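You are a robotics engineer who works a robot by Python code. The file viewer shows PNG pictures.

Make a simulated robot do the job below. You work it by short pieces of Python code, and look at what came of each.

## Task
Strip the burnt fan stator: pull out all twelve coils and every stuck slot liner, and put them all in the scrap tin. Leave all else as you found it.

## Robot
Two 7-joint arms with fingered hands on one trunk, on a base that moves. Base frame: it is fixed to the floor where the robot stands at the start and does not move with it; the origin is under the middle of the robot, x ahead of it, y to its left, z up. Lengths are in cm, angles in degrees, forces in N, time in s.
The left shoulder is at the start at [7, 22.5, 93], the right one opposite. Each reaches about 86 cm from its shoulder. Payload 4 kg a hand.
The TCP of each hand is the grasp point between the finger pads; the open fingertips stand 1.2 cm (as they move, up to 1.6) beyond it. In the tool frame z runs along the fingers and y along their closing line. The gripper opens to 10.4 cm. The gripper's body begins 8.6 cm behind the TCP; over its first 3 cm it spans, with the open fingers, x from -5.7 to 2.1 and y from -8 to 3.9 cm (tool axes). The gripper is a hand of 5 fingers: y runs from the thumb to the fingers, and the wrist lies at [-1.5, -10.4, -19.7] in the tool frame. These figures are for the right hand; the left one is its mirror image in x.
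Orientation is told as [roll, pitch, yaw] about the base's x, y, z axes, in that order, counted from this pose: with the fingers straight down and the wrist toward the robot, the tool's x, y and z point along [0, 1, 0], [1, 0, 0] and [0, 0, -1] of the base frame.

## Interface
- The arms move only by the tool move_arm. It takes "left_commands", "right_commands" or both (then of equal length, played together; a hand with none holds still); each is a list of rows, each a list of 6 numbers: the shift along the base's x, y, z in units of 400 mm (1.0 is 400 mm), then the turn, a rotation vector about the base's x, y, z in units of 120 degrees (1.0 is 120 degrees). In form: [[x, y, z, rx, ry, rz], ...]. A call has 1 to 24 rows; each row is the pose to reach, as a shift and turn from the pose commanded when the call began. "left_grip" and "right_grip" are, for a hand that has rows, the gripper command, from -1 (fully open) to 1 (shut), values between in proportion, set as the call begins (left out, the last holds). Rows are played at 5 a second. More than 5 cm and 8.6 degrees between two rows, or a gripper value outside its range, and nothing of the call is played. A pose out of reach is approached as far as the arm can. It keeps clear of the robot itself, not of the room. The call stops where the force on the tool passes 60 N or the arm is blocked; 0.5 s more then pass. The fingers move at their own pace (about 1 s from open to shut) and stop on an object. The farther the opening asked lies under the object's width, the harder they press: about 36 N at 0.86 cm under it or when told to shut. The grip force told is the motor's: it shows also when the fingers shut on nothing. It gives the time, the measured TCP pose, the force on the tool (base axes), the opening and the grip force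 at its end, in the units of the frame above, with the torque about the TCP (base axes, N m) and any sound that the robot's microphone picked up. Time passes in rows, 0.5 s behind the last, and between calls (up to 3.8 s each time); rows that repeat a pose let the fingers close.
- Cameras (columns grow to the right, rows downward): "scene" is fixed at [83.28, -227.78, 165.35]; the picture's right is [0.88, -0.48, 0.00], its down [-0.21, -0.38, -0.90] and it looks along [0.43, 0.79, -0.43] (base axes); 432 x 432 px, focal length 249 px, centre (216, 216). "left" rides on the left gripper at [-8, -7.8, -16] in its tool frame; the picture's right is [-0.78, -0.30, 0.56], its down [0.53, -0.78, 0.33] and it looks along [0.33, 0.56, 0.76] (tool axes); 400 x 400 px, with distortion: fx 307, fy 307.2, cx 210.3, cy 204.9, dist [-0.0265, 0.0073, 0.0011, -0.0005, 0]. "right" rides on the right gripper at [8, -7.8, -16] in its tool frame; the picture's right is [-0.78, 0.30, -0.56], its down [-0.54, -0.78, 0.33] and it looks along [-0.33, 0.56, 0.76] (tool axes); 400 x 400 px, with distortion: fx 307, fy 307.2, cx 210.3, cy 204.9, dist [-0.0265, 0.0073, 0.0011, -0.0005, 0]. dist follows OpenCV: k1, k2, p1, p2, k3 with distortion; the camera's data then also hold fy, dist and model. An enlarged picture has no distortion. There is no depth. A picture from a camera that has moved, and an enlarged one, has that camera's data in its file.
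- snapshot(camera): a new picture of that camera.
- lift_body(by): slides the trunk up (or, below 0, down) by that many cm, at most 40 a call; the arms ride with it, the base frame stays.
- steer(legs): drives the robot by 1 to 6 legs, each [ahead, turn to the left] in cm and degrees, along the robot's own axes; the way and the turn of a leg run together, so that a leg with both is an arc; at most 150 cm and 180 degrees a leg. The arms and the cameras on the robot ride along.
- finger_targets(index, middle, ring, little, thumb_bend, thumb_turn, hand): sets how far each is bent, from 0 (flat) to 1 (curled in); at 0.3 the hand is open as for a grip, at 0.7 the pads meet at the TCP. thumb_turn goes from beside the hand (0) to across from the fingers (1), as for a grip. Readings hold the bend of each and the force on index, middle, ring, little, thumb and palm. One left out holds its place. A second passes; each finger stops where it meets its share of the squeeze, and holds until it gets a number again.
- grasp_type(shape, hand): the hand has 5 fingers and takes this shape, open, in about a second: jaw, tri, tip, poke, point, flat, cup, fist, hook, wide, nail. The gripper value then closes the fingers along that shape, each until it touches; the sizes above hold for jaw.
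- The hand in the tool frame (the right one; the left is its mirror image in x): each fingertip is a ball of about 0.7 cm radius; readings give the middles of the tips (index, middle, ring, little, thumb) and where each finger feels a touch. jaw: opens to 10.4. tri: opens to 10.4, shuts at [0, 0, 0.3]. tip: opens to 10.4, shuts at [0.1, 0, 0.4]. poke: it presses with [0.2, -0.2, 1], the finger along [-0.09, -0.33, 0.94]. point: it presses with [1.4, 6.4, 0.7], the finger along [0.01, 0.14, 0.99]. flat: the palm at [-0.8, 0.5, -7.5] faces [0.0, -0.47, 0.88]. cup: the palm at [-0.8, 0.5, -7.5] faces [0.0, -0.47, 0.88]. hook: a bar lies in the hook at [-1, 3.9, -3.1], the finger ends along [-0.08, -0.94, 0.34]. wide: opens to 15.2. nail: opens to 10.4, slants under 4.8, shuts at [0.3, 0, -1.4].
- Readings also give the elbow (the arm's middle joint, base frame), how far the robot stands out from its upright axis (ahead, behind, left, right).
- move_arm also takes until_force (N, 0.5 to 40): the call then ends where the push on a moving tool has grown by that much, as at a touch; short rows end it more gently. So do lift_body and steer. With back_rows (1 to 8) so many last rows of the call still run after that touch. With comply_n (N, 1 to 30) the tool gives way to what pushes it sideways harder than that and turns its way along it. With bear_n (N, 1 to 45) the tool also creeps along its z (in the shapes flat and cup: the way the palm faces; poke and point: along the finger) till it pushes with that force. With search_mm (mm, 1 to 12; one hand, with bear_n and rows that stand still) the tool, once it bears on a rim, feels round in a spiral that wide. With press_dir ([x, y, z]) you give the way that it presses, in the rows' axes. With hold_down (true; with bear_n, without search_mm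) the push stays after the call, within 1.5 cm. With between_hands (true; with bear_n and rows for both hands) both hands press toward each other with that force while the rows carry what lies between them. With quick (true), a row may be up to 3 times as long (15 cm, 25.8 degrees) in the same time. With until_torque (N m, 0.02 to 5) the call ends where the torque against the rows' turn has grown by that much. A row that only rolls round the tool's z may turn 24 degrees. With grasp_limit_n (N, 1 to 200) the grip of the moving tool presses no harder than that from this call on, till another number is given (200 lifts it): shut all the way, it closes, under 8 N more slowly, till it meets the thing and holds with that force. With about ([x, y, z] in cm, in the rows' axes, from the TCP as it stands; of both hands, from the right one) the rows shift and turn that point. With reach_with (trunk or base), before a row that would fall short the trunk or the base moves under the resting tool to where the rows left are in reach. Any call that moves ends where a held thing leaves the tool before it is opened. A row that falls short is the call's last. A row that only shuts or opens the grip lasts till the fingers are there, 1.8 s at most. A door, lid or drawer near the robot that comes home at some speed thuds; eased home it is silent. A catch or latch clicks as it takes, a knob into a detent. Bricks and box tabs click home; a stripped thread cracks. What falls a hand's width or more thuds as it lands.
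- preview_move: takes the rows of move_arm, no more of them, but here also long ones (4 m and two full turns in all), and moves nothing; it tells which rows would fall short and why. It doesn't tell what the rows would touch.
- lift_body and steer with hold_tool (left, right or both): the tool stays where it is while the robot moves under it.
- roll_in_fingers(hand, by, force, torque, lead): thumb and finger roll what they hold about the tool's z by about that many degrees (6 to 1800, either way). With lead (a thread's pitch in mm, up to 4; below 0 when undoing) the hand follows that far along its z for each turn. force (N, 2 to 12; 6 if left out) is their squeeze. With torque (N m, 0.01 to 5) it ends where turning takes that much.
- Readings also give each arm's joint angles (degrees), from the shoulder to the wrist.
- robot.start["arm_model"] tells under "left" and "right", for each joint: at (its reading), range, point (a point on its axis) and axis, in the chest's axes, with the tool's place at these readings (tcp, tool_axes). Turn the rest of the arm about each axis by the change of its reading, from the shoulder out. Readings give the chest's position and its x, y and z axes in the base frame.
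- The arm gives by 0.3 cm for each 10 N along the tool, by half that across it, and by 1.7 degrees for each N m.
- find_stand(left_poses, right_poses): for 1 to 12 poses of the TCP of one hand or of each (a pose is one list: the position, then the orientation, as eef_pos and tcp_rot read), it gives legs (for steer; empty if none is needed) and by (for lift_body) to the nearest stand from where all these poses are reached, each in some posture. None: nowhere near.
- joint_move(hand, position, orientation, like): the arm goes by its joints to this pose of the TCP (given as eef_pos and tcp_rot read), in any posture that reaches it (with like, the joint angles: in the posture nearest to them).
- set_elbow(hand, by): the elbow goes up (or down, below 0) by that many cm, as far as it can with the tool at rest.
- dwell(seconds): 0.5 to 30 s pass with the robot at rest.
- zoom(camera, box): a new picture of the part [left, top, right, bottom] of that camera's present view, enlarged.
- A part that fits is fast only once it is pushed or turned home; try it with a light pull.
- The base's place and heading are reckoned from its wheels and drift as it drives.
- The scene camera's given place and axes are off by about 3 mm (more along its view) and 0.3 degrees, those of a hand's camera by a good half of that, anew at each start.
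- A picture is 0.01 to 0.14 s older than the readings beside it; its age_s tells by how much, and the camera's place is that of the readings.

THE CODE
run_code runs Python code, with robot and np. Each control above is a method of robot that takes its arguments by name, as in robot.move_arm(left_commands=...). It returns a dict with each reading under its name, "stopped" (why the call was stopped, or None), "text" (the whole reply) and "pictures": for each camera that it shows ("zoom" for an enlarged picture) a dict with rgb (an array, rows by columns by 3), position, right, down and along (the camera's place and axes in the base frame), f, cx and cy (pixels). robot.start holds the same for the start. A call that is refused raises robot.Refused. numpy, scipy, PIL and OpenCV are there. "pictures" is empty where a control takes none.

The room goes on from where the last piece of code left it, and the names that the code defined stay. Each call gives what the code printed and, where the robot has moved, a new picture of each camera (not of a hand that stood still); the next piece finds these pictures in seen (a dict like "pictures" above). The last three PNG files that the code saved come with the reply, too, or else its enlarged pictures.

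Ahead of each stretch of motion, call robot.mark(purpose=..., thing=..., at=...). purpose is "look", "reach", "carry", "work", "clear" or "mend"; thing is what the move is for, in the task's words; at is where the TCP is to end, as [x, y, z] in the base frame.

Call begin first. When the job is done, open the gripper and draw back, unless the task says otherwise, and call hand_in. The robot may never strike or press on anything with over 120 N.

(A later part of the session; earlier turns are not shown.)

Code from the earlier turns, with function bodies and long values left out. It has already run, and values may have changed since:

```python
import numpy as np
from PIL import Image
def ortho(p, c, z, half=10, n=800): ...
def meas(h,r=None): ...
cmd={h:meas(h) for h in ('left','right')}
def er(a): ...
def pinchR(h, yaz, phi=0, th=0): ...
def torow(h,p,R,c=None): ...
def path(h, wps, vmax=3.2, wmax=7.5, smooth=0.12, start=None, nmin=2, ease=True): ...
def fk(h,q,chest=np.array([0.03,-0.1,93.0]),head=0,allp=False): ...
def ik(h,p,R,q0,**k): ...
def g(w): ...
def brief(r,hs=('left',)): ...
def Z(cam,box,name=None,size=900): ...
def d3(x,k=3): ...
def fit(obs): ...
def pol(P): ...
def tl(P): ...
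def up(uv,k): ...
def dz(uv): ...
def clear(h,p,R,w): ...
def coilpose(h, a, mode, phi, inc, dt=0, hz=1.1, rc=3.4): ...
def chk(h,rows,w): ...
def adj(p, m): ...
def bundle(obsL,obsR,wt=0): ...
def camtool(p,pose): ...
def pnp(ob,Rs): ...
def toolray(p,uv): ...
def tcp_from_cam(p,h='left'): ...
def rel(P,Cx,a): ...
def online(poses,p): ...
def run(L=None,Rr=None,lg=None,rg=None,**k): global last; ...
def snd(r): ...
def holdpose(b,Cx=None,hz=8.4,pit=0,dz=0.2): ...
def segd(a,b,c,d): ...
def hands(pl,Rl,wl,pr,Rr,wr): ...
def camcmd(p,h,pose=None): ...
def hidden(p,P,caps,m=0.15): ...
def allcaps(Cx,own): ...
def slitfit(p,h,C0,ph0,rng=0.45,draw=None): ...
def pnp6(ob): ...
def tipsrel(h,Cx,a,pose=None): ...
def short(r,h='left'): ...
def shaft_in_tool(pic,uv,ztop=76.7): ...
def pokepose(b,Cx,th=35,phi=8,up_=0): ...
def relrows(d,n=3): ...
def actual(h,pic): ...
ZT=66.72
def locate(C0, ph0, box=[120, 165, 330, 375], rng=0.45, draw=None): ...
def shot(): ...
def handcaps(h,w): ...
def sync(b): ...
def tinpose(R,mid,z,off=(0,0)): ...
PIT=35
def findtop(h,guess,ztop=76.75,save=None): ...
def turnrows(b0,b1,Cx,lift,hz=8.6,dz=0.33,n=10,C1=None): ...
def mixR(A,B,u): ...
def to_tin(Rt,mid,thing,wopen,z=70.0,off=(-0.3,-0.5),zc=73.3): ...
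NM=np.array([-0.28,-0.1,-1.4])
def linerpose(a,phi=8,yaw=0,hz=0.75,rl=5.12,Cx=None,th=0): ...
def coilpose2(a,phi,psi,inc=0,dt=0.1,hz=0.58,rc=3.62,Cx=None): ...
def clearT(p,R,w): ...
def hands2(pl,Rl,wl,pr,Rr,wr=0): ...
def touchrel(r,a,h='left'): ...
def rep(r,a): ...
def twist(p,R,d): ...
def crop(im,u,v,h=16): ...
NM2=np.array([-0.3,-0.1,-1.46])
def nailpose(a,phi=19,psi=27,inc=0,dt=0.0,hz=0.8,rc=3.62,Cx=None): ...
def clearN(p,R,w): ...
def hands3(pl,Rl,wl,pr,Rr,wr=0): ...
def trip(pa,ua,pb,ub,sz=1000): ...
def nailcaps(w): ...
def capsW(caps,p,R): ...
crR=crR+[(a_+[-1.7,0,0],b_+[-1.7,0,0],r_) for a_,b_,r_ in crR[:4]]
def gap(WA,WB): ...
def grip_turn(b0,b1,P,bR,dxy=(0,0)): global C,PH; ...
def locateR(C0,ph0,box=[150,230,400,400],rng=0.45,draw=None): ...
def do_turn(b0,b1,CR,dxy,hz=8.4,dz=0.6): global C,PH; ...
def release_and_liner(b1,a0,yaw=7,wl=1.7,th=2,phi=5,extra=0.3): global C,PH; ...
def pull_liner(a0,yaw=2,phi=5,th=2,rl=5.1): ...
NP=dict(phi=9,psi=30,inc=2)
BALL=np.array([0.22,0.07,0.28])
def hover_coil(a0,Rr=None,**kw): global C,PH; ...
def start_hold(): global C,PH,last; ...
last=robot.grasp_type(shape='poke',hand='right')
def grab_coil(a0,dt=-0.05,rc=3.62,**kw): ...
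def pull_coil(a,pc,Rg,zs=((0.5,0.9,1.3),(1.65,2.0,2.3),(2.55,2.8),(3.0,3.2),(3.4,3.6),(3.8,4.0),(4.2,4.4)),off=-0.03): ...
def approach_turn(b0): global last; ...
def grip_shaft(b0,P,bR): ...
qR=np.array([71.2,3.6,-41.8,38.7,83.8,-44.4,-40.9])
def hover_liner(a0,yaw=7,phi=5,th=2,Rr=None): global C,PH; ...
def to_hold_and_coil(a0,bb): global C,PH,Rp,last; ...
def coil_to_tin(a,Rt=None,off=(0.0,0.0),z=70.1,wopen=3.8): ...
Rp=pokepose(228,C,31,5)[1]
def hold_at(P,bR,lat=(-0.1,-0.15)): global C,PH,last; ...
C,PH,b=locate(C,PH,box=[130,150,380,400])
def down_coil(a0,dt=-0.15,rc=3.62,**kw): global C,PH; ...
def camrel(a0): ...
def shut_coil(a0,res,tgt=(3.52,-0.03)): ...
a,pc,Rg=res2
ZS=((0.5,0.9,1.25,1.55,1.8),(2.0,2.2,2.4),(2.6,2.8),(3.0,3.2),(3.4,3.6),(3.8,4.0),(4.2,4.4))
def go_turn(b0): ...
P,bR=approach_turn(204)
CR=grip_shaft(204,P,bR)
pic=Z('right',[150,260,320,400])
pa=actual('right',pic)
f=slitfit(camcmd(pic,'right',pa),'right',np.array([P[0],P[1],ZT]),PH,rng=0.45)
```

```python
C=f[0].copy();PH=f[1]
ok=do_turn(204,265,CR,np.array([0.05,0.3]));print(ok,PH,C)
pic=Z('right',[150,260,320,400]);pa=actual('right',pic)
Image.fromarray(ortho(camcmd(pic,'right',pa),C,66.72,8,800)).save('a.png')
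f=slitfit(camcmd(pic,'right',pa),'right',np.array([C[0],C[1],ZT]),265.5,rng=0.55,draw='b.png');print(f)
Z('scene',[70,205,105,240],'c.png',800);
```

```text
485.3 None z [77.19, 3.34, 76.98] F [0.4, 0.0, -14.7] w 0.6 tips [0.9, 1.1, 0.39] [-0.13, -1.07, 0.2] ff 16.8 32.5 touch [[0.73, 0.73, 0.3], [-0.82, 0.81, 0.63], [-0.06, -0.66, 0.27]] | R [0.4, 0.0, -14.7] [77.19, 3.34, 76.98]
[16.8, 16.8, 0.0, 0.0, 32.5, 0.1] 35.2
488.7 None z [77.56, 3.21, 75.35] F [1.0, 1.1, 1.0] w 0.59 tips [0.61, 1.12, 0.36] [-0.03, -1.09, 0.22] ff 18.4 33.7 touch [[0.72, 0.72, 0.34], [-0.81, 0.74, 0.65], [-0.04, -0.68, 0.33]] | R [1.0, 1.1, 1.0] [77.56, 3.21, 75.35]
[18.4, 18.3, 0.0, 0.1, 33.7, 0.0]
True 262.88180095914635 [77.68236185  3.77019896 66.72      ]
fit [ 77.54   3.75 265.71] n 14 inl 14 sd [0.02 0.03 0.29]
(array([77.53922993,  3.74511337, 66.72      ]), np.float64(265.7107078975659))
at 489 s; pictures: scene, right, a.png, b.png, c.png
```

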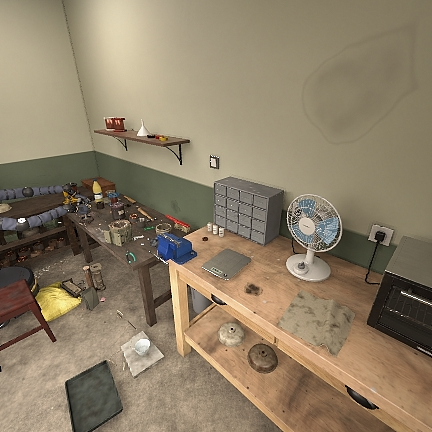

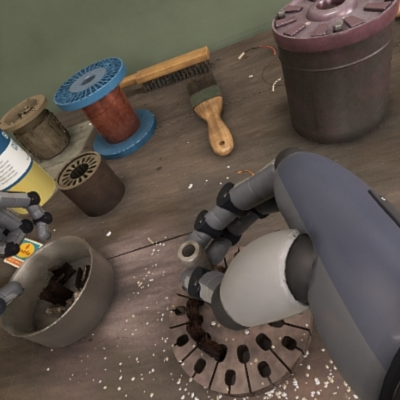

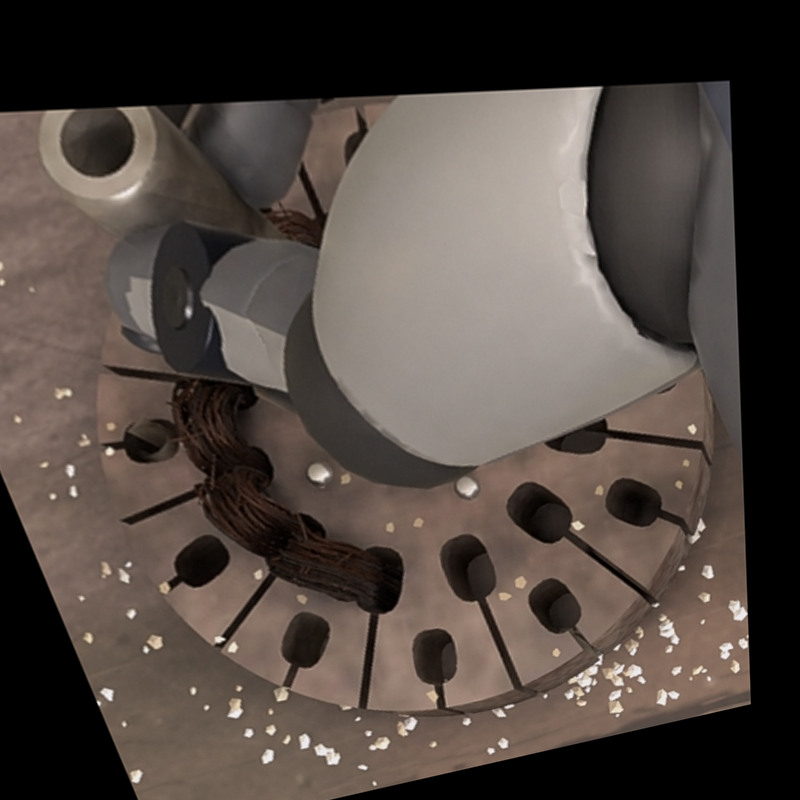

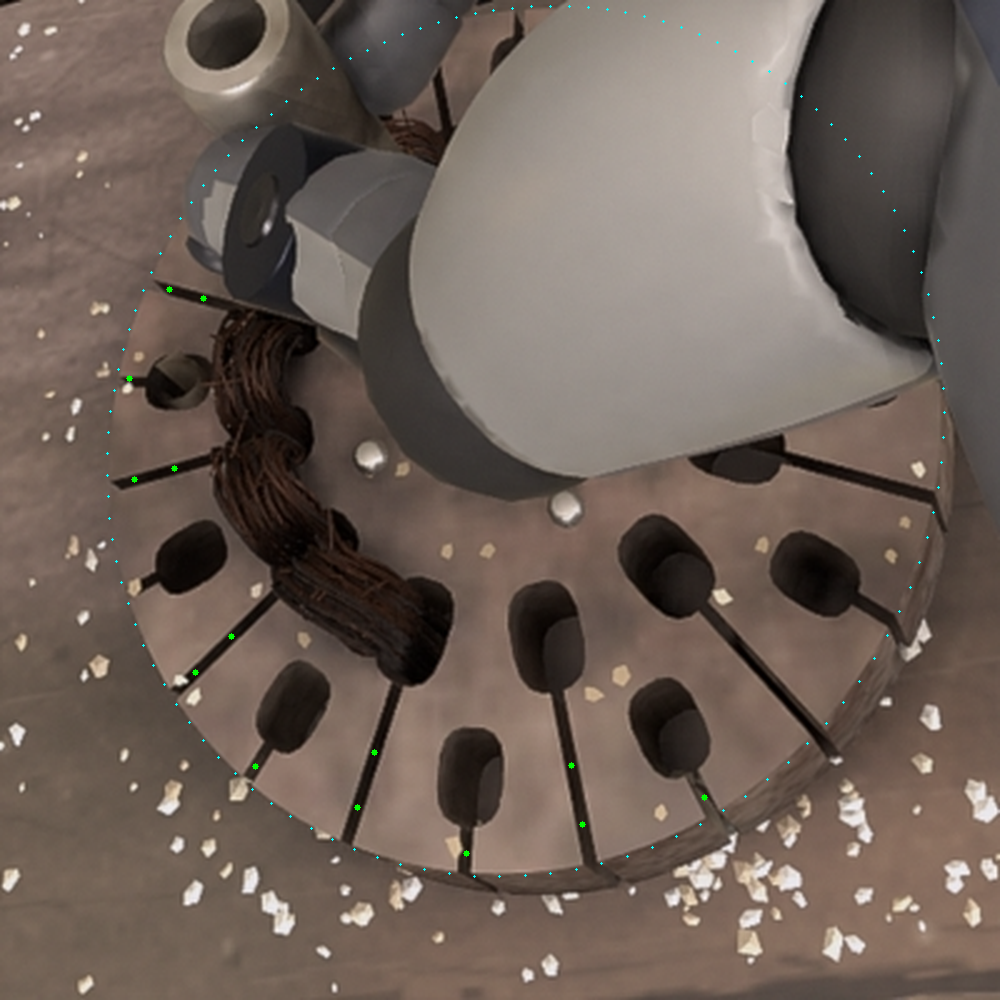

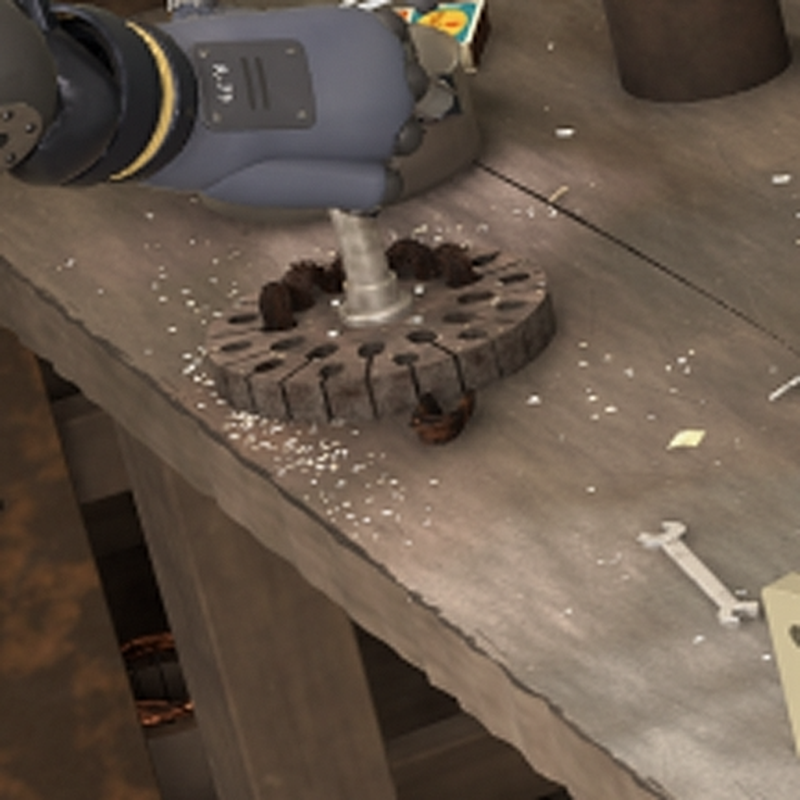

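```python
C=f[0]+[0.12,0,0];PH=f[1]
release_and_liner(265,192,yaw=5,extra=0.12)
C,PH,b=locate(C,PH,box=[130,130,400,400],draw='a.png');sync(b);print(C,PH)
ok=pull_liner(192,yaw=5,phi=5,th=2);print(ok)
```

```text
489.0 None z [77.54, 3.2, 75.32] F [3.1, 1.3, 3.6] w 0.59 tips [0.61, 1.12, 0.36] [-0.03, -1.09, 0.22] ff 19.0 33.8 touch [[0.66, 0.68, 0.45], [-0.82, 0.63, 0.55], [0.07, -0.73, 0.33]] | R [3.1, 1.3, 3.6] [77.54, 3.2, 75.32]
492.0 None z [77.58, 3.17, 75.32] F [0.4, 0.9, -1.0] w 3.48 tips [0.92, 2.41, 0.36] [-0.08, -2.35, 0.25] ff 0.0 0.1 touch [] | R [0.4, 0.9, -1.0] [77.58, 3.17, 75.32]
12 12 7.4 2.9630788041372607
494.9 None z [77.77, 9.09, 67.21] F [0.0, 0.8, 0.4] w 1.62 tips [-0.25, 1.58, -1.29] [-0.36, -1.66, -1.59] ff 0.0 0.0 touch [] | R [-0.2, -0.1, -0.1] [76.49, -8.02, 82.32]
[75.5, 20.3, -50.2, 49.3, 96.6, -51.9, -38.4]
fit [ 77.69   3.73 265.77] n 22 inl 22 sd [0.01 0.01 0.07]
bias [ 0.71  0.06 -0.87]
[77.69455371  3.73496969 66.72      ] 265.767072804104
496.0 None z [77.09, 9.05, 66.09] F [-0.5, 1.0, 4.6] w 1.63 tips [-0.25, 1.58, -1.29] [-0.18, -1.54, -1.54] ff 0.6 4.2 touch [[-0.35, 1.35, -0.65], [0.17, -1.8, -0.81]] | R [-0.6, -0.1, -0.5] [76.44, -8.03, 82.36]
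497.2 None z [77.15, 8.93, 65.97] F [-1.1, 0.8, 4.4] w 0.4 tips [-0.39, 0.62, -1.36] [-0.28, -1.05, -1.61] ff 4.6 6.0 touch [[-0.42, 0.12, -1.01], [-0.18, -0.82, -1.07]] | R [-0.5, -0.1, 1.0] [76.46, -8.05, 82.31]
5.1
502.3 None z [76.64, 9.1, 70.26] F [0.3, 0.6, 0.8] w 0.03 tips [-0.38, 0.52, -1.23] [-0.14, -1.08, -1.47] ff 10.6 10.9 touch [[-0.37, 0.12, -0.8], [-0.31, -0.56, -0.79]] | R [1.0, -0.3, 0.1] [76.51, -8.03, 82.27]
heard pop
11.6
True
at 502 s; pictures: scene, right, left, a.png, b.png, c.png
```

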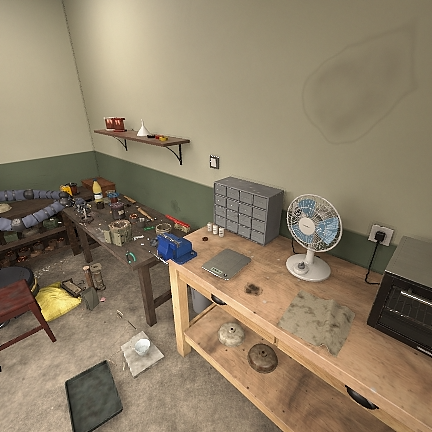

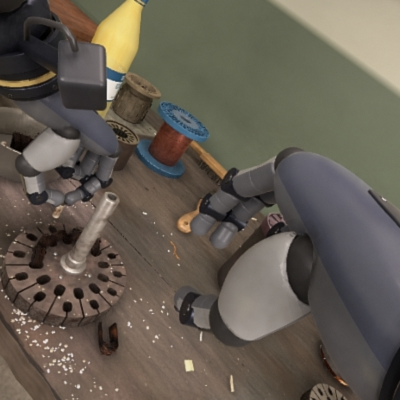

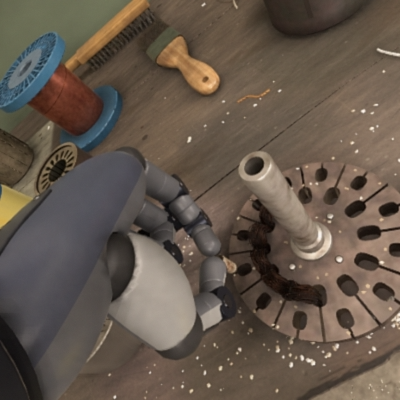

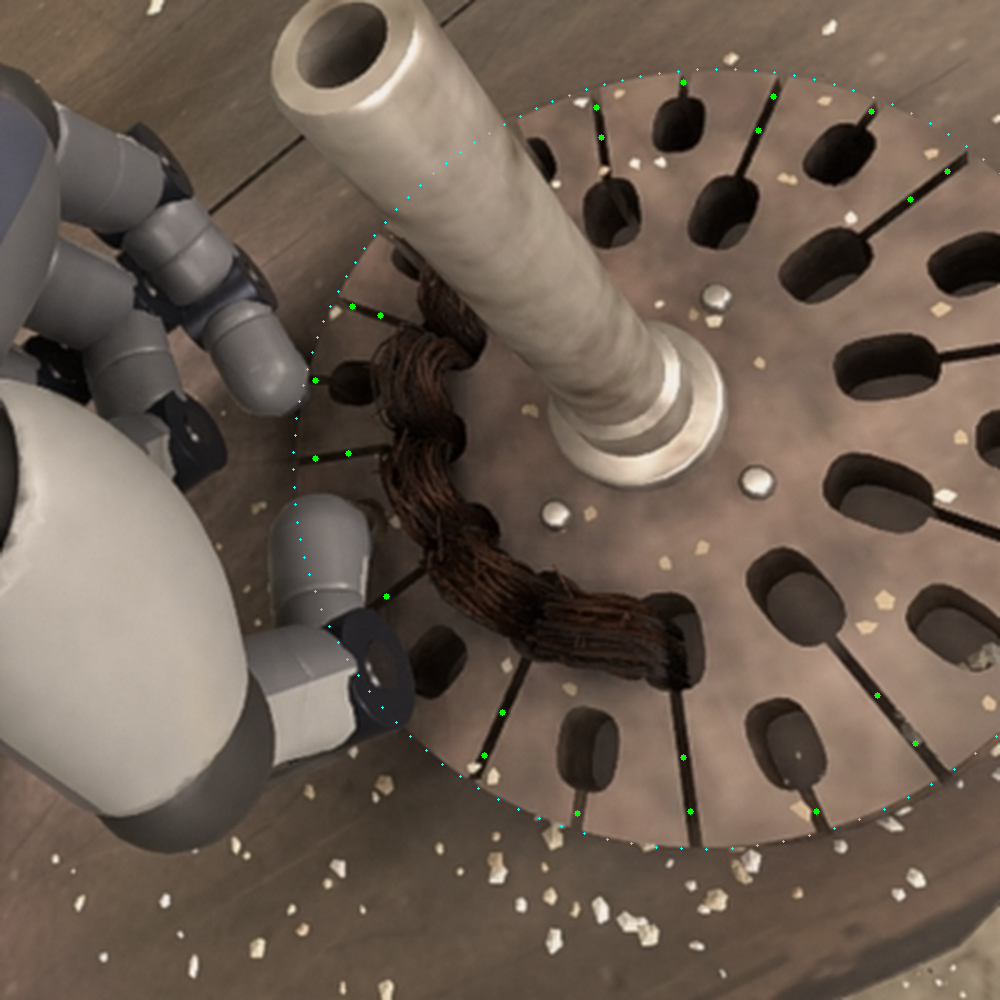

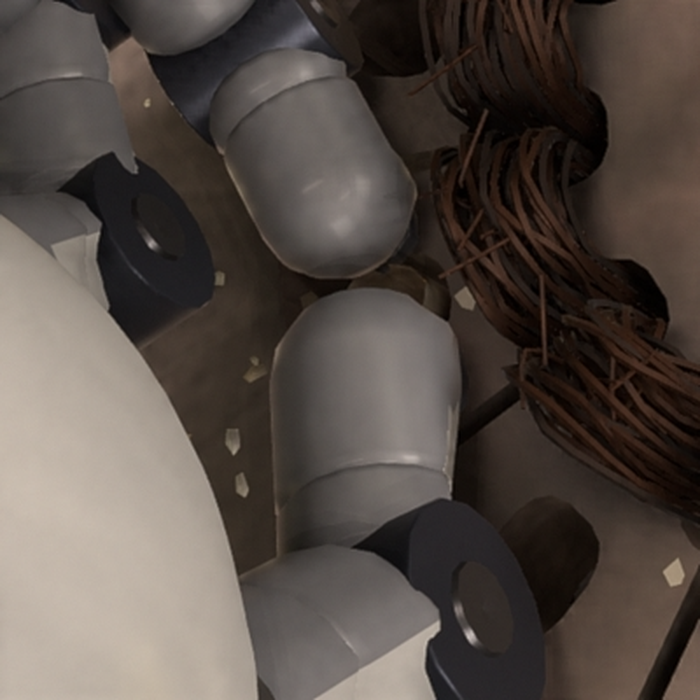

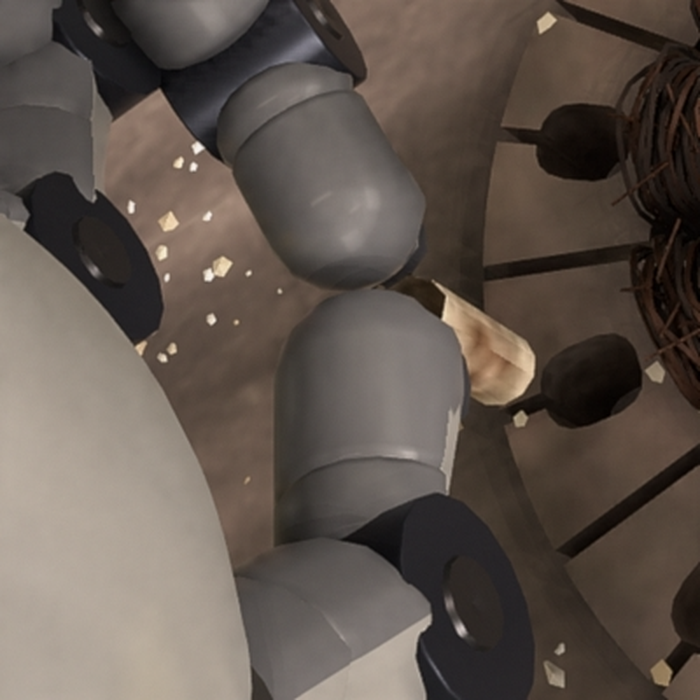

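```python
ok=to_tin(pinchR('left',15,12,0),NM,'slot liner',1.6,z=70.1,off=(1.5,-1.9))
Z('left',[110,150,330,370],'b.png',700)
assert ok
P,bR=to_hold_and_coil(252,229)
```

```text
504.2 None z [78.52, 21.57, 69.23] F [0.8, 0.0, -0.7] w 0.03 tips [-0.38, 0.52, -1.23] [-0.14, -1.08, -1.47] ff 10.5 10.6 touch [[-0.43, 0.11, -0.72], [-0.3, -0.63, -0.79]] | R [0.3, 0.2, 0.1] [76.52, -8.03, 82.27]
505.7 None z [78.54, 21.55, 69.19] F [0.0, 0.3, -0.4] w 1.66 tips [-0.35, 1.66, -1.23] [-0.37, -1.55, -1.49] ff 0.0 0.1 touch [] | R [-0.5, 1.2, 0.4] [76.45, -7.95, 82.37]
9 1.5 [8.05, 5.63, 3.1, 1.28, 0.44]
509.5 None z [73.93, 5.49, 68.58] F [0.2, 0.1, -1.0] w 1.67 tips [-0.31, 1.49, -1.42] [-0.37, -1.55, -1.49] ff 0.0 0.1 touch [] | R [0.4, 0.4, 0.0] [77.71, 3.36, 79.05]
fit [ 77.73   3.71 265.94] n 16 inl 16 sd [0.02 0.01 0.18]
bias [-0.22  0.08  0.59]
top [78.68  2.64 76.75] score 38 bias [-0.11  0.08 -0.1 ]
[ 0.95294118 -1.07394958]
at 510 s; pictures: scene, right, left, b.png, a.png, c.png
```

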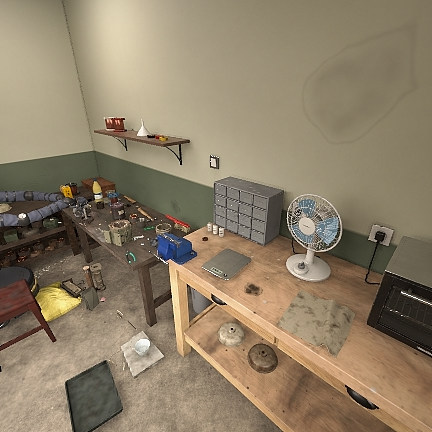

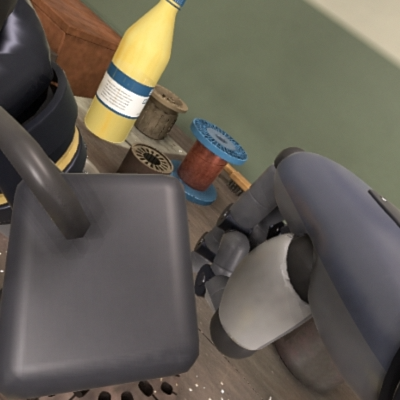

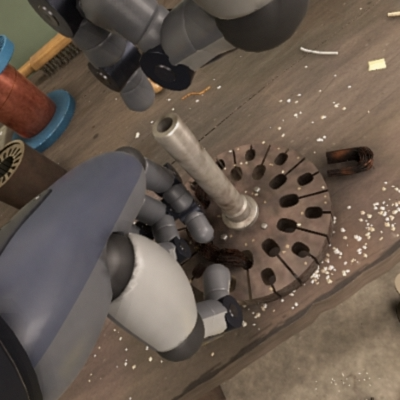

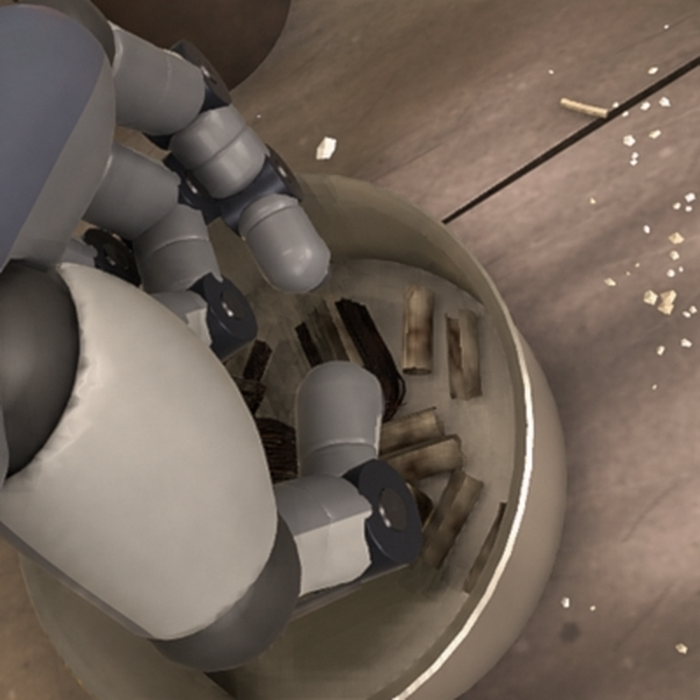

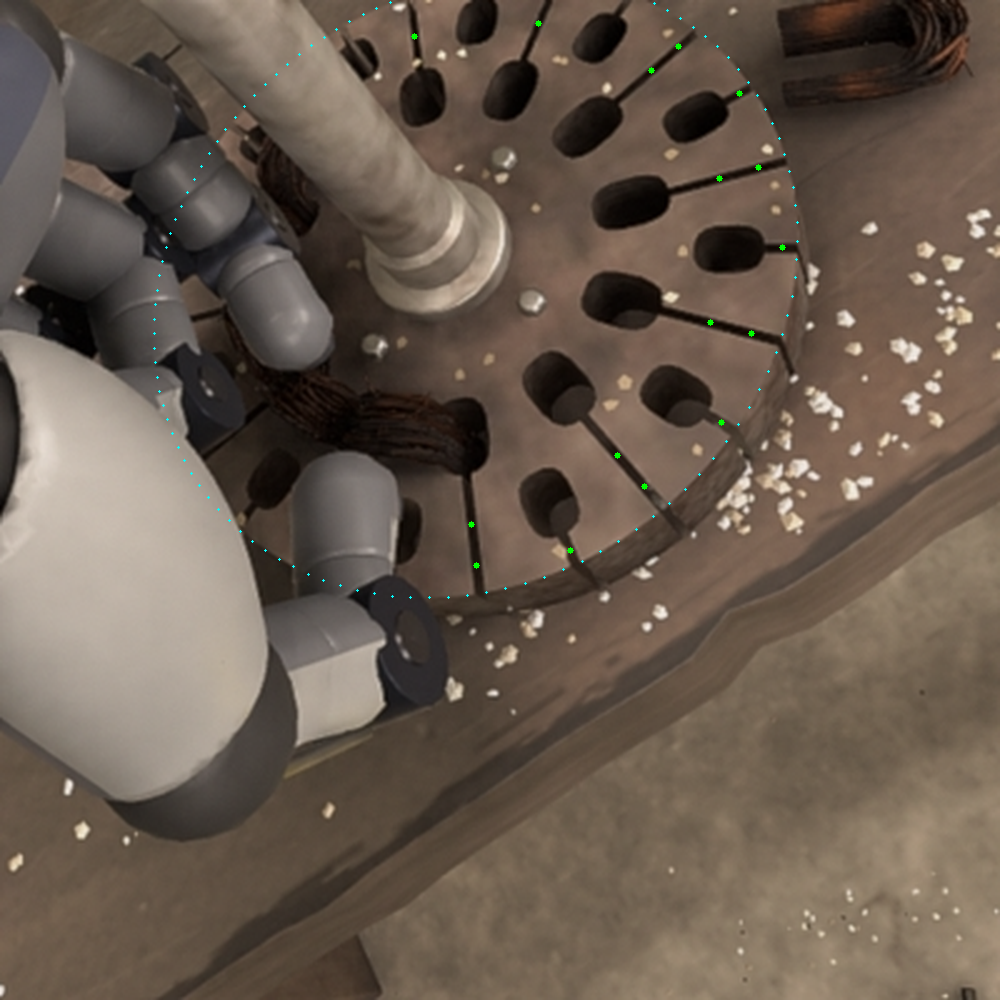

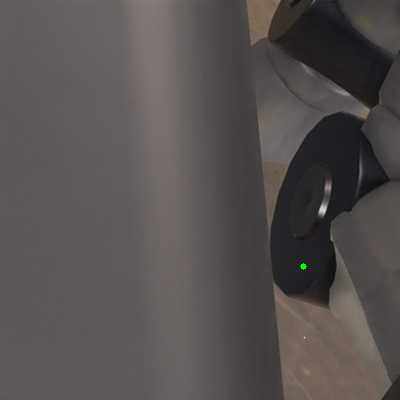

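```python
pp=C+[-0.12,-0.03,10.7]-Rp@BALL
print(gap(capsW(nailcaps(1.6),*meas('left')),capsW(crR,pp-[0,0,0.3],Rp)))
ok=hold_at(C+[-0.2,-0.05,10],bR,lat=(-0.2,-0.22))
assert ok
robot.mark(purpose='reach',thing='coil',at=list(nailpose(252+PH,**NP)[0]))
res=down_coil(252,dt=-0.12)
res2=shut_coil(252,res)
```

```text
(0.6, 22, 22)
510.6 None z [77.67, 3.29, 77.46] F [-0.3, -0.5, 6.1] w 0.0 tips [0.24, 0.0, 0.36] [0.59, -0.2, -4.07] ff 5.5 0.0 touch [[0.16, -0.29, 0.67]] | R [-0.3, -0.5, 6.1] [77.67, 3.29, 77.46]
512.5 None z [77.37, 2.99, 77.33] F [-2.6, -6.6, 37.1] w 0.0 tips [0.18, 0.36, 0.35] [0.59, -0.2, -4.07] ff 37.6 0.0 touch [[-0.09, 0.43, 0.91]] | R [-2.6, -6.6, 37.1] [77.37, 2.99, 77.33]
fit [ 77.68   3.61 265.75] n 16 inl 16 sd [0.02 0.01 0.18]
bias [-0.39 -0.12  0.32]
tip-C [-0.15 -0.12 10.51]
514.4 None None p [ 3.39  0.04 -0.68] F [-0.1  0.7  2.6] gf 0.0 ff 0.0 2.7 tips [[2.11, -0.62, 0.83], [4.72, 0.95, 0.79]] touch [[5.13, 0.67, 0.05]] tool [-0.31, 1.49, -1.42] [-0.37, -1.55, -1.49] R [3.4, -5.7, 37.6]
fit [ 77.67   3.74 265.91] n 19 inl 19 sd [0.02 0.01 0.14]
cam (array([ 3.36,  0.02, -0.63]), np.float64(29.9))
fit [ 77.67   3.74 265.91] n 19 inl 19 sd [0.02 0.01 0.15]
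corr [ 0.16 -0.05]
515.5 None None p [ 3.65 -0.15 -0.66] F [-4.5 -0.4  4.7] gf 10.5 ff 12.8 5.1 tips [[2.5, -0.58, 0.83], [4.71, 0.6, 0.9]] touch [[3.05, -0.62, 0.34], [4.09, 0.76, 0.37]] tool [-0.44, 1.27, -1.39] [-0.38, -1.23, -1.57] R [1.0, -0.3, 38.9]
516.8 None None p [ 3.65 -0.16 -0.64] F [-4.3 -1.6  4.5] gf 35.6 ff 37.2 28.2 tips [[2.64, -0.51, 0.8], [4.61, 0.02, 1.09]] touch [[3.16, -0.54, 0.13], [4.1, -0.04, 1.08]] tool [-0.43, 1.13, -1.33] [0.02, -0.83, -1.8] R [0.8, 0.0, 38.3]
fit [ 77.67   3.75 265.87] n 18 inl 18 sd [0.02 0.01 0.18]
cam (array([ 3.59, -0.03, -0.62]), np.float64(29.8))
at 517 s; pictures: scene, right, left, a.png, b.png
```

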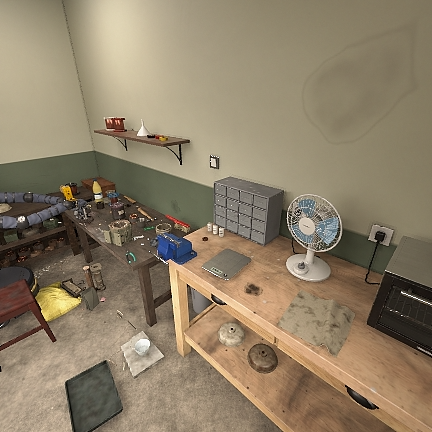

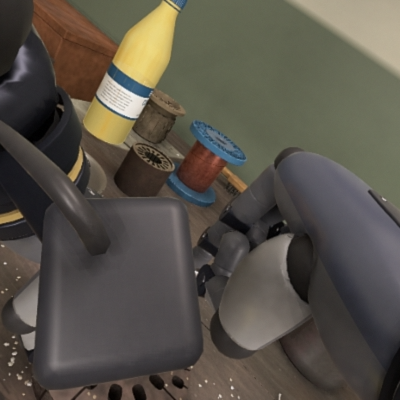

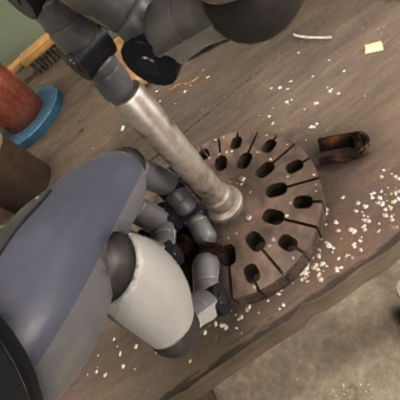

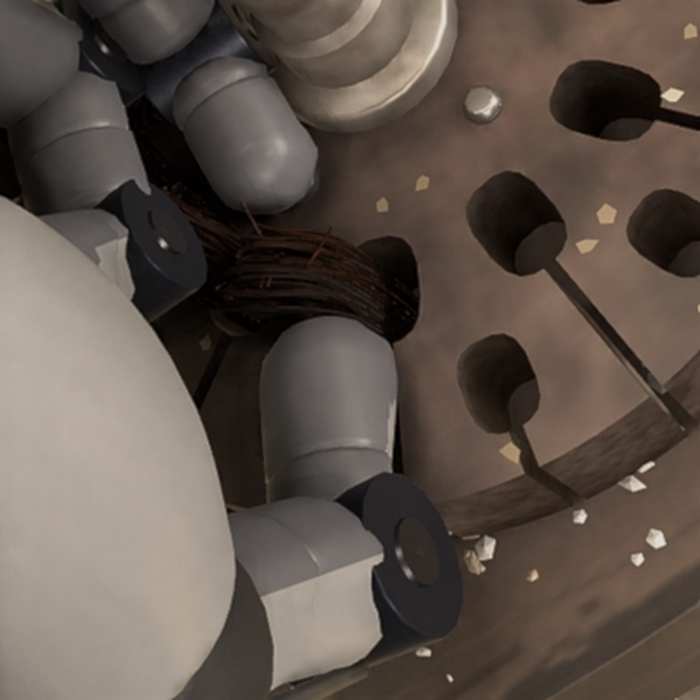

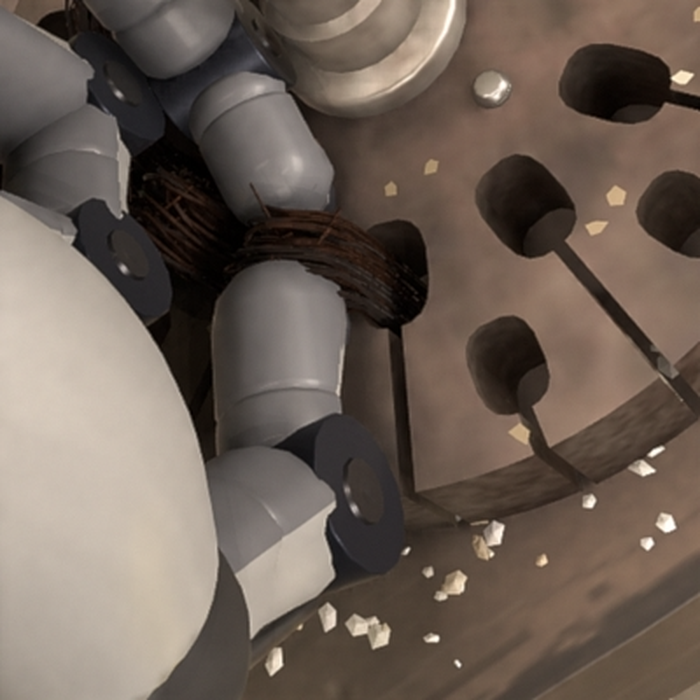

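```python
a,pc,Rg=res2
r=pull_coil(a,pc+0.1*er(a+90),Rg,zs=ZS,off=-0.05)
Z('left',[150,200,290,340],'a.png',700);
```

```text
518.1 None None p [ 3.8  -0.14 -0.35] F [ -7.4   0.3 -17. ] gf 36.0 ff 30.6 24.1 tips [[2.7, -0.6, 0.82], [4.57, 0.04, 1.22]] touch [[3.14, -0.68, 0.28], [4.26, 0.07, 1.22]] tool [-0.33, 1.22, -1.09] [-0.03, -0.71, -1.61] R [0.0, 0.2, 41.7]
519.1 None None p [ 3.75 -0.02 -0.08] F [ -6.8   0.5 -23.2] gf 36.1 ff 28.1 23.7 tips [[2.51, -0.56, 1.01], [4.48, 0.11, 1.49]] touch [[3.23, -0.54, 0.33], [4.03, 0.13, 1.45]] tool [-0.31, 1.37, -1.02] [0.0, -0.66, -1.61] R [-1.2, 0.6, 42.8]
520.2 None pop p [ 3.73 -0.17  1.58] F [0.5 0.2 1.9] gf 35.8 ff 43.6 31.9 tips [[3.05, -0.4, 3.08], [4.36, -0.21, 3.48]] touch [[3.2, -0.3, 3.28], [3.9, -0.17, 3.3]] tool [-0.38, 0.76, -1.43] [0.03, -0.45, -1.95] R [4.0, 1.7, 34.3]
at 520 s; pictures: scene, left, a.png
```

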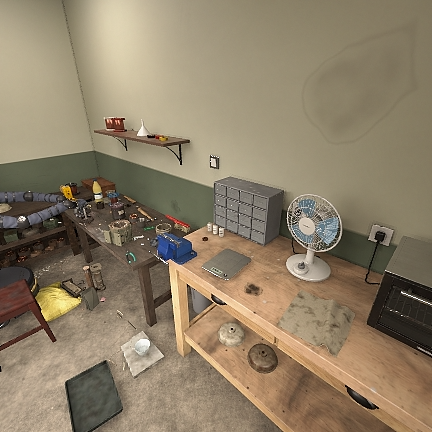

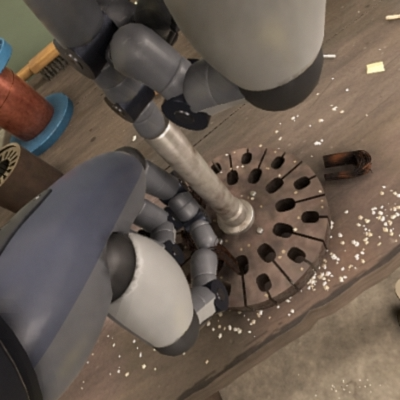

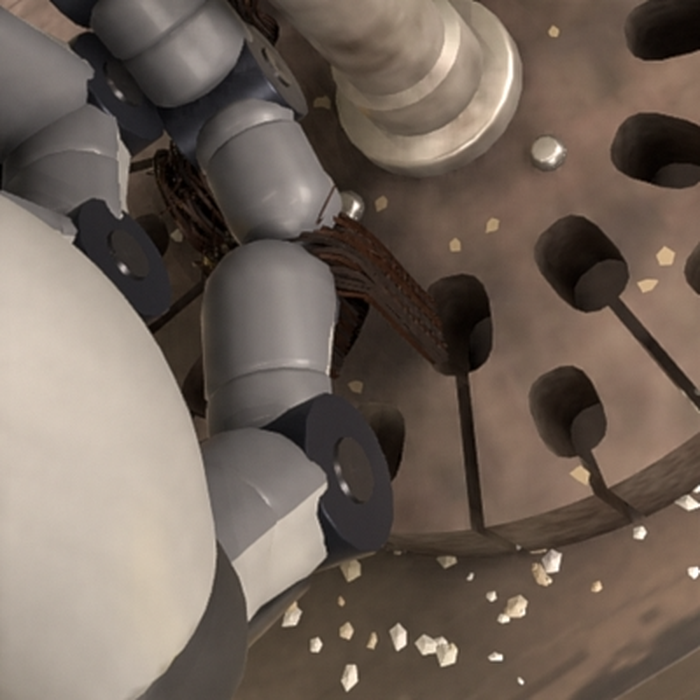

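```python
def coil_to_tin(a,Rt=None,off=(0.0,0.0),z=70.4,wopen=4.0,dx=0.0):
    p0,Ra=cmd['left'];Rt=pinchR('left',8,10,0) if Rt is None else Rt
    pt=tinpose(Rt,NM2,z,off)
    robot.mark(purpose='carry',thing='coil to the scrap tin',at=list(pt))
    zt=max(p0[2]+0.4,69.9)
    pre_=[(np.r_[p0[:2]+0.15*er(a)[:2],zz],Ra) for zz in np.arange(p0[2]+0.9,zt-0.3,0.9)]
    s0=p0+0.4*er(a-10);s0[2]=zt
    p1=p0+1.3*er(a-25);p1[2]=zt+0.4;p2=p0+3.6*er(a-40);p2[2]=max(zt+1.0,70.9)
    rows=pre_+[(s0,Ra)]+path('left',[(p1,Ra),(p2,Ra),(np.array([(p2[0]+pt[0])/2-0.3,15.0,72.0]),mixR(Ra,Rt,0.6)),(pt+[0,-1.8,73.4-z],Rt),(pt,Rt)],vmax=2.6,smooth=0.08,start=(s0,Ra))
    WB=capsW(crR,*meas('right'));cl=[gap(capsW(nailcaps(0.3),p,R),WB)[0] for p,R in rows]
    print(len(rows),cl[:5],[round(float(clearN(p,R,0.3)[0].min()),2) for p,R in rows[:4]],[(round(float(p[1]),1),round(float(p[2]+1.46-3.3),1)) for p,R in rows])
    r=run(L=rows);short(r)
    if r['stopped'] or r['left_finger forces'][0]<2: print('LOST?');return False
    Z('left',[110,150,330,370],'b.png',700)
    robot.mark(purpose='clear',thing='let the coil go',at=list(pt+[dx,0,1.4]))
    r=run(L=[(pt+np.array([dx,0,1.4])*s,Rt) for s in (0,0.15,0.5,0.85,1)],lg=g(wopen));short(r)
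    Z('left',[110,150,330,370],'a.png',700)
    return True
coil_to_tin(a,off=(-1.6,-1.0),z=70.3,wopen=4.4,dx=0.9)
```

```text
12 [0.3, 0.2, 0.4, 1.8, 4.0] [0.29, 0.45, 1.4, 3.58] [(5.0, 67.5), (5.2, 68.1), (6.1, 68.5), (8.3, 69.0), (10.5, 69.4), (12.8, 69.8), (15.0, 70.1), (17.3, 70.1), (19.5, 70.1), (21.2, 69.1), (22.1, 67.7), (22.5, 67.0)]
523.9 None z [75.9, 22.57, 68.65] F [-0.3, 0.2, 2.8] w 0.04 tips [-0.33, 0.73, -1.35] [-0.08, -0.6, -1.72] ff 26.4 17.3 touch [[-0.33, 0.63, -1.18], [-0.14, -0.16, -1.5]] | R [2.3, 0.0, 38.8] [77.43, 3.4, 77.37]
526.3 None z [76.76, 22.54, 69.83] F [-0.2, 0.9, 0.7] w 4.41 tips [-0.05, 2.94, -1.36] [-0.1, -2.99, -1.49] ff 0.0 0.1 touch [] | R [3.7, 0.7, 38.2] [77.47, 3.44, 77.37]
at 526 s; pictures: scene, left, b.png, a.png
```

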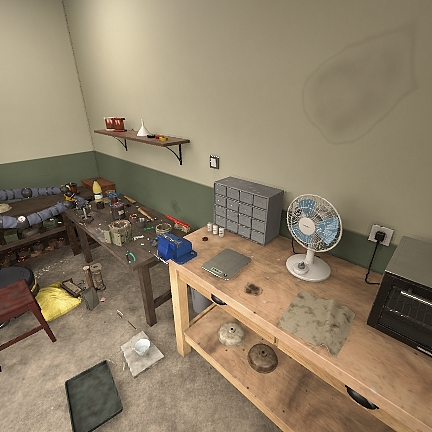

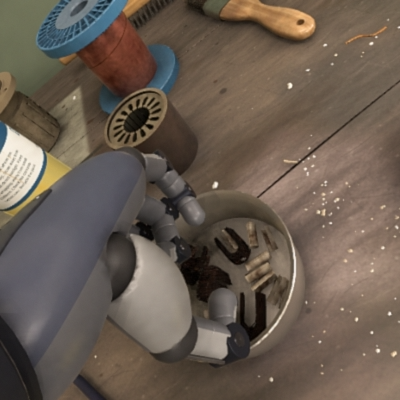

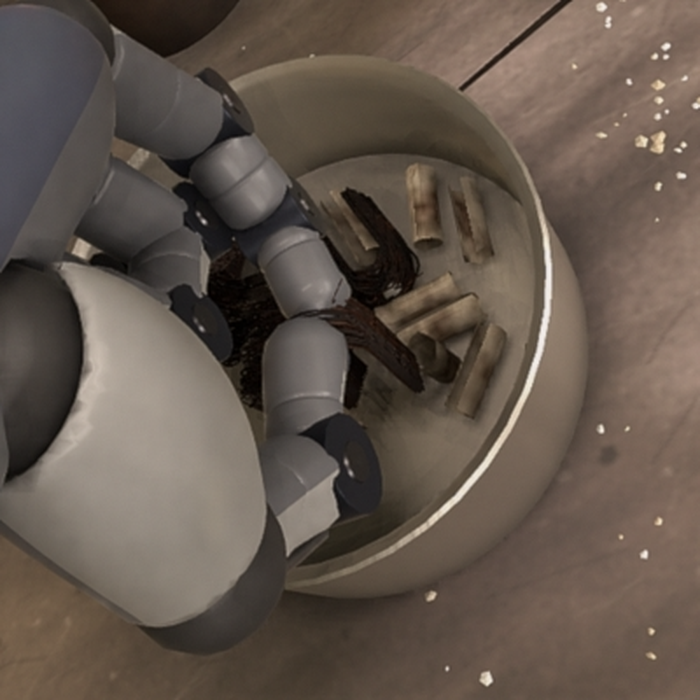

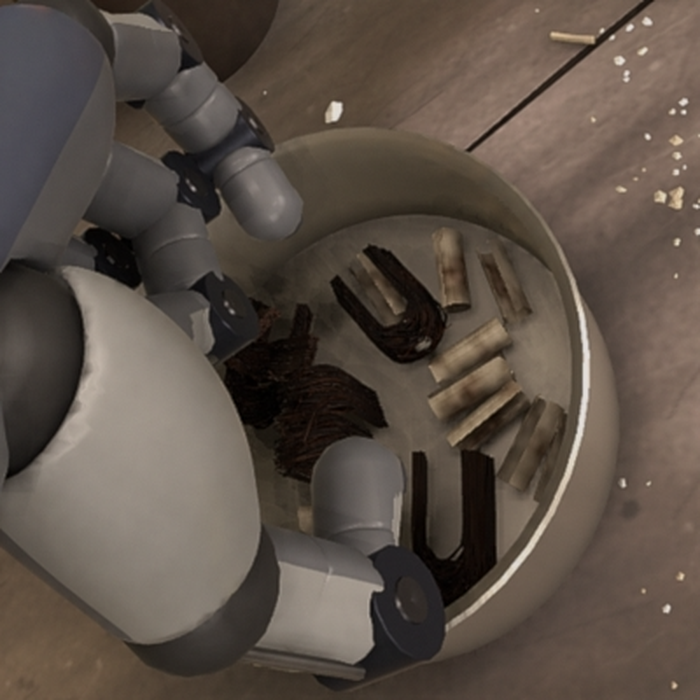

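```python
hover_coil(222)
C,PH,b=locate(C,PH,box=[130,150,380,400]);sync(b)
res=down_coil(222,dt=-0.12)
res2=shut_coil(222,res,tgt=(3.5,0.0))
```

```text
8 0.5 [8.7, 5.85, 3.12, 1.3, 0.44]
528.4 None z [75.74, 6.78, 67.83] F [0.4, 0.0, 0.1] w 1.61 tips [-0.33, 1.5, -1.4] [-0.14, -1.6, -1.42] ff 0.1 0.0 touch [] | R [5.4, 1.0, 39.8] [77.49, 3.45, 77.37]
fit [ 77.71   3.58 265.96] n 16 inl 16 sd [0.02 0.02 0.17]
bias [ 0.33 -0.01 -0.25]
529.6 None None p [ 3.62 -0.16 -0.51] F [0.9 1.  4.5] gf 0.1 ff 0.0 4.2 tips [[2.32, -0.79, 0.98], [4.94, 0.66, 1.0]] touch [[5.31, 0.46, 0.17]] tool [-0.33, 1.5, -1.4] [-0.3, -1.5, -1.54] R [5.2, 2.0, 38.2]
fit [ 77.69   3.69 265.99] n 19 inl 19 sd [0.02 0.01 0.14]
cam (array([ 3.52, -0.07, -0.55]), np.float64(29.9))
fit [ 77.69   3.69 265.99] n 19 inl 19 sd [0.02 0.01 0.14]
corr [-0.02  0.07]
530.7 None None p [ 3.65  0.02 -0.73] F [ 2.3 -1.   5.9] gf 9.5 ff 8.8 11.5 tips [[2.61, -0.53, 0.77], [4.85, 0.6, 0.95]] touch [[3.21, -0.49, 0.2], [4.39, 0.78, 0.3]] tool [-0.27, 1.23, -1.42] [-0.19, -1.26, -1.73] R [5.6, 1.2, 38.4]
531.8 None None p [ 3.62  0.04 -0.57] F [0.8 0.4 7.1] gf 36.5 ff 28.9 31.4 tips [[2.58, -0.53, 0.8], [4.72, 0.56, 0.98]] touch [[3.11, -0.54, 0.19], [4.13, 0.88, 0.32]] tool [-0.23, 1.25, -1.29] [-0.18, -1.14, -1.6] R [5.3, 2.4, 37.5]
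fit [ 77.62   3.71 265.89] n 18 inl 18 sd [0.02 0.02 0.18]
cam (array([ 3.49,  0.05, -0.63]), np.float64(29.5))
at 532 s; pictures: scene, left, a.png, b.png
```

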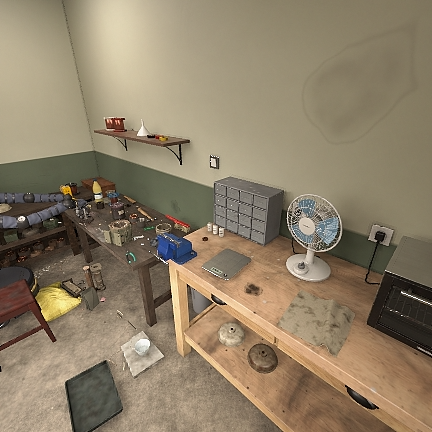

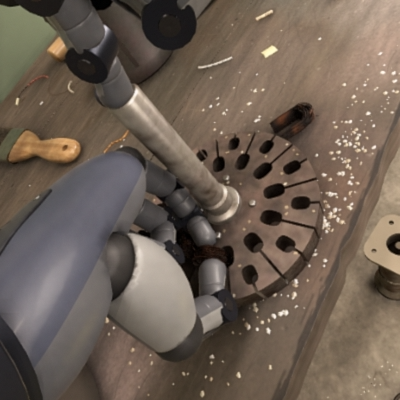

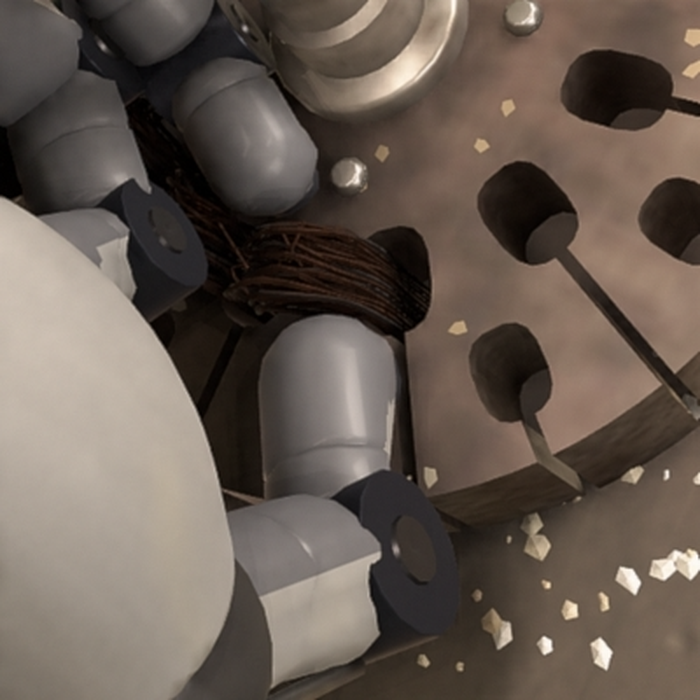

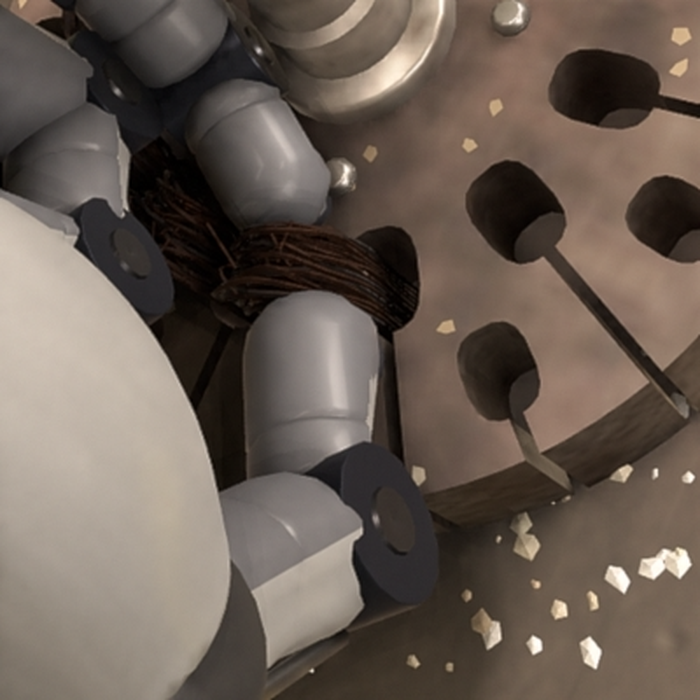

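```python
a,pc,Rg=res2
r=pull_coil(a,pc,Rg,zs=ZS,off=0.05)
Z('left',[150,200,290,340],'a.png',700);
```

```text
533.3 None None p [ 3.97  0.26 -0.15] F [ -1.4   2.5 -13.3] gf 35.9 ff 31.4 27.3 tips [[3.38, 0.16, 1.26], [4.85, 0.56, 1.11]] touch [[3.34, 0.07, 1.18], [4.24, 0.86, 0.59]] tool [-0.43, 0.6, -1.35] [-0.04, -0.88, -1.29] R [3.1, 2.9, 40.7]
534.4 None None p [ 3.81  0.26 -0.14] F [ -4.2   2.5 -18.6] gf 35.7 ff 31.5 24.9 tips [[3.11, 0.13, 1.23], [4.68, 0.56, 1.12]] touch [[3.21, 0.15, 1.16], [4.11, 0.88, 0.66]] tool [-0.44, 0.7, -1.3] [-0.04, -0.88, -1.29] R [2.0, 3.0, 42.0]
535.3 None None p [ 3.86  0.19 -0.08] F [ -3.5   2.6 -22.8] gf 35.6 ff 36.2 22.0 tips [[3.16, 0.03, 1.15], [4.74, 0.36, 1.32]] touch [[3.31, 0.22, 1.1], [4.07, 0.65, 0.88]] tool [-0.39, 0.71, -1.17] [0.07, -0.83, -1.44] R [1.4, 1.1, 41.7]
536.8 None pop p [3.75 0.12 2.07] F [0.2 0.7 2. ] gf 36.0 ff 56.6 31.6 tips [[3.19, 0.04, 3.47], [4.67, 0.34, 3.42]] touch [[3.31, 0.24, 3.22], [4.0, 0.46, 3.05]] tool [-0.43, 0.59, -1.33] [0.04, -0.85, -1.41] R [3.0, 0.8, 38.0]
at 537 s; pictures: scene, left, a.png
```

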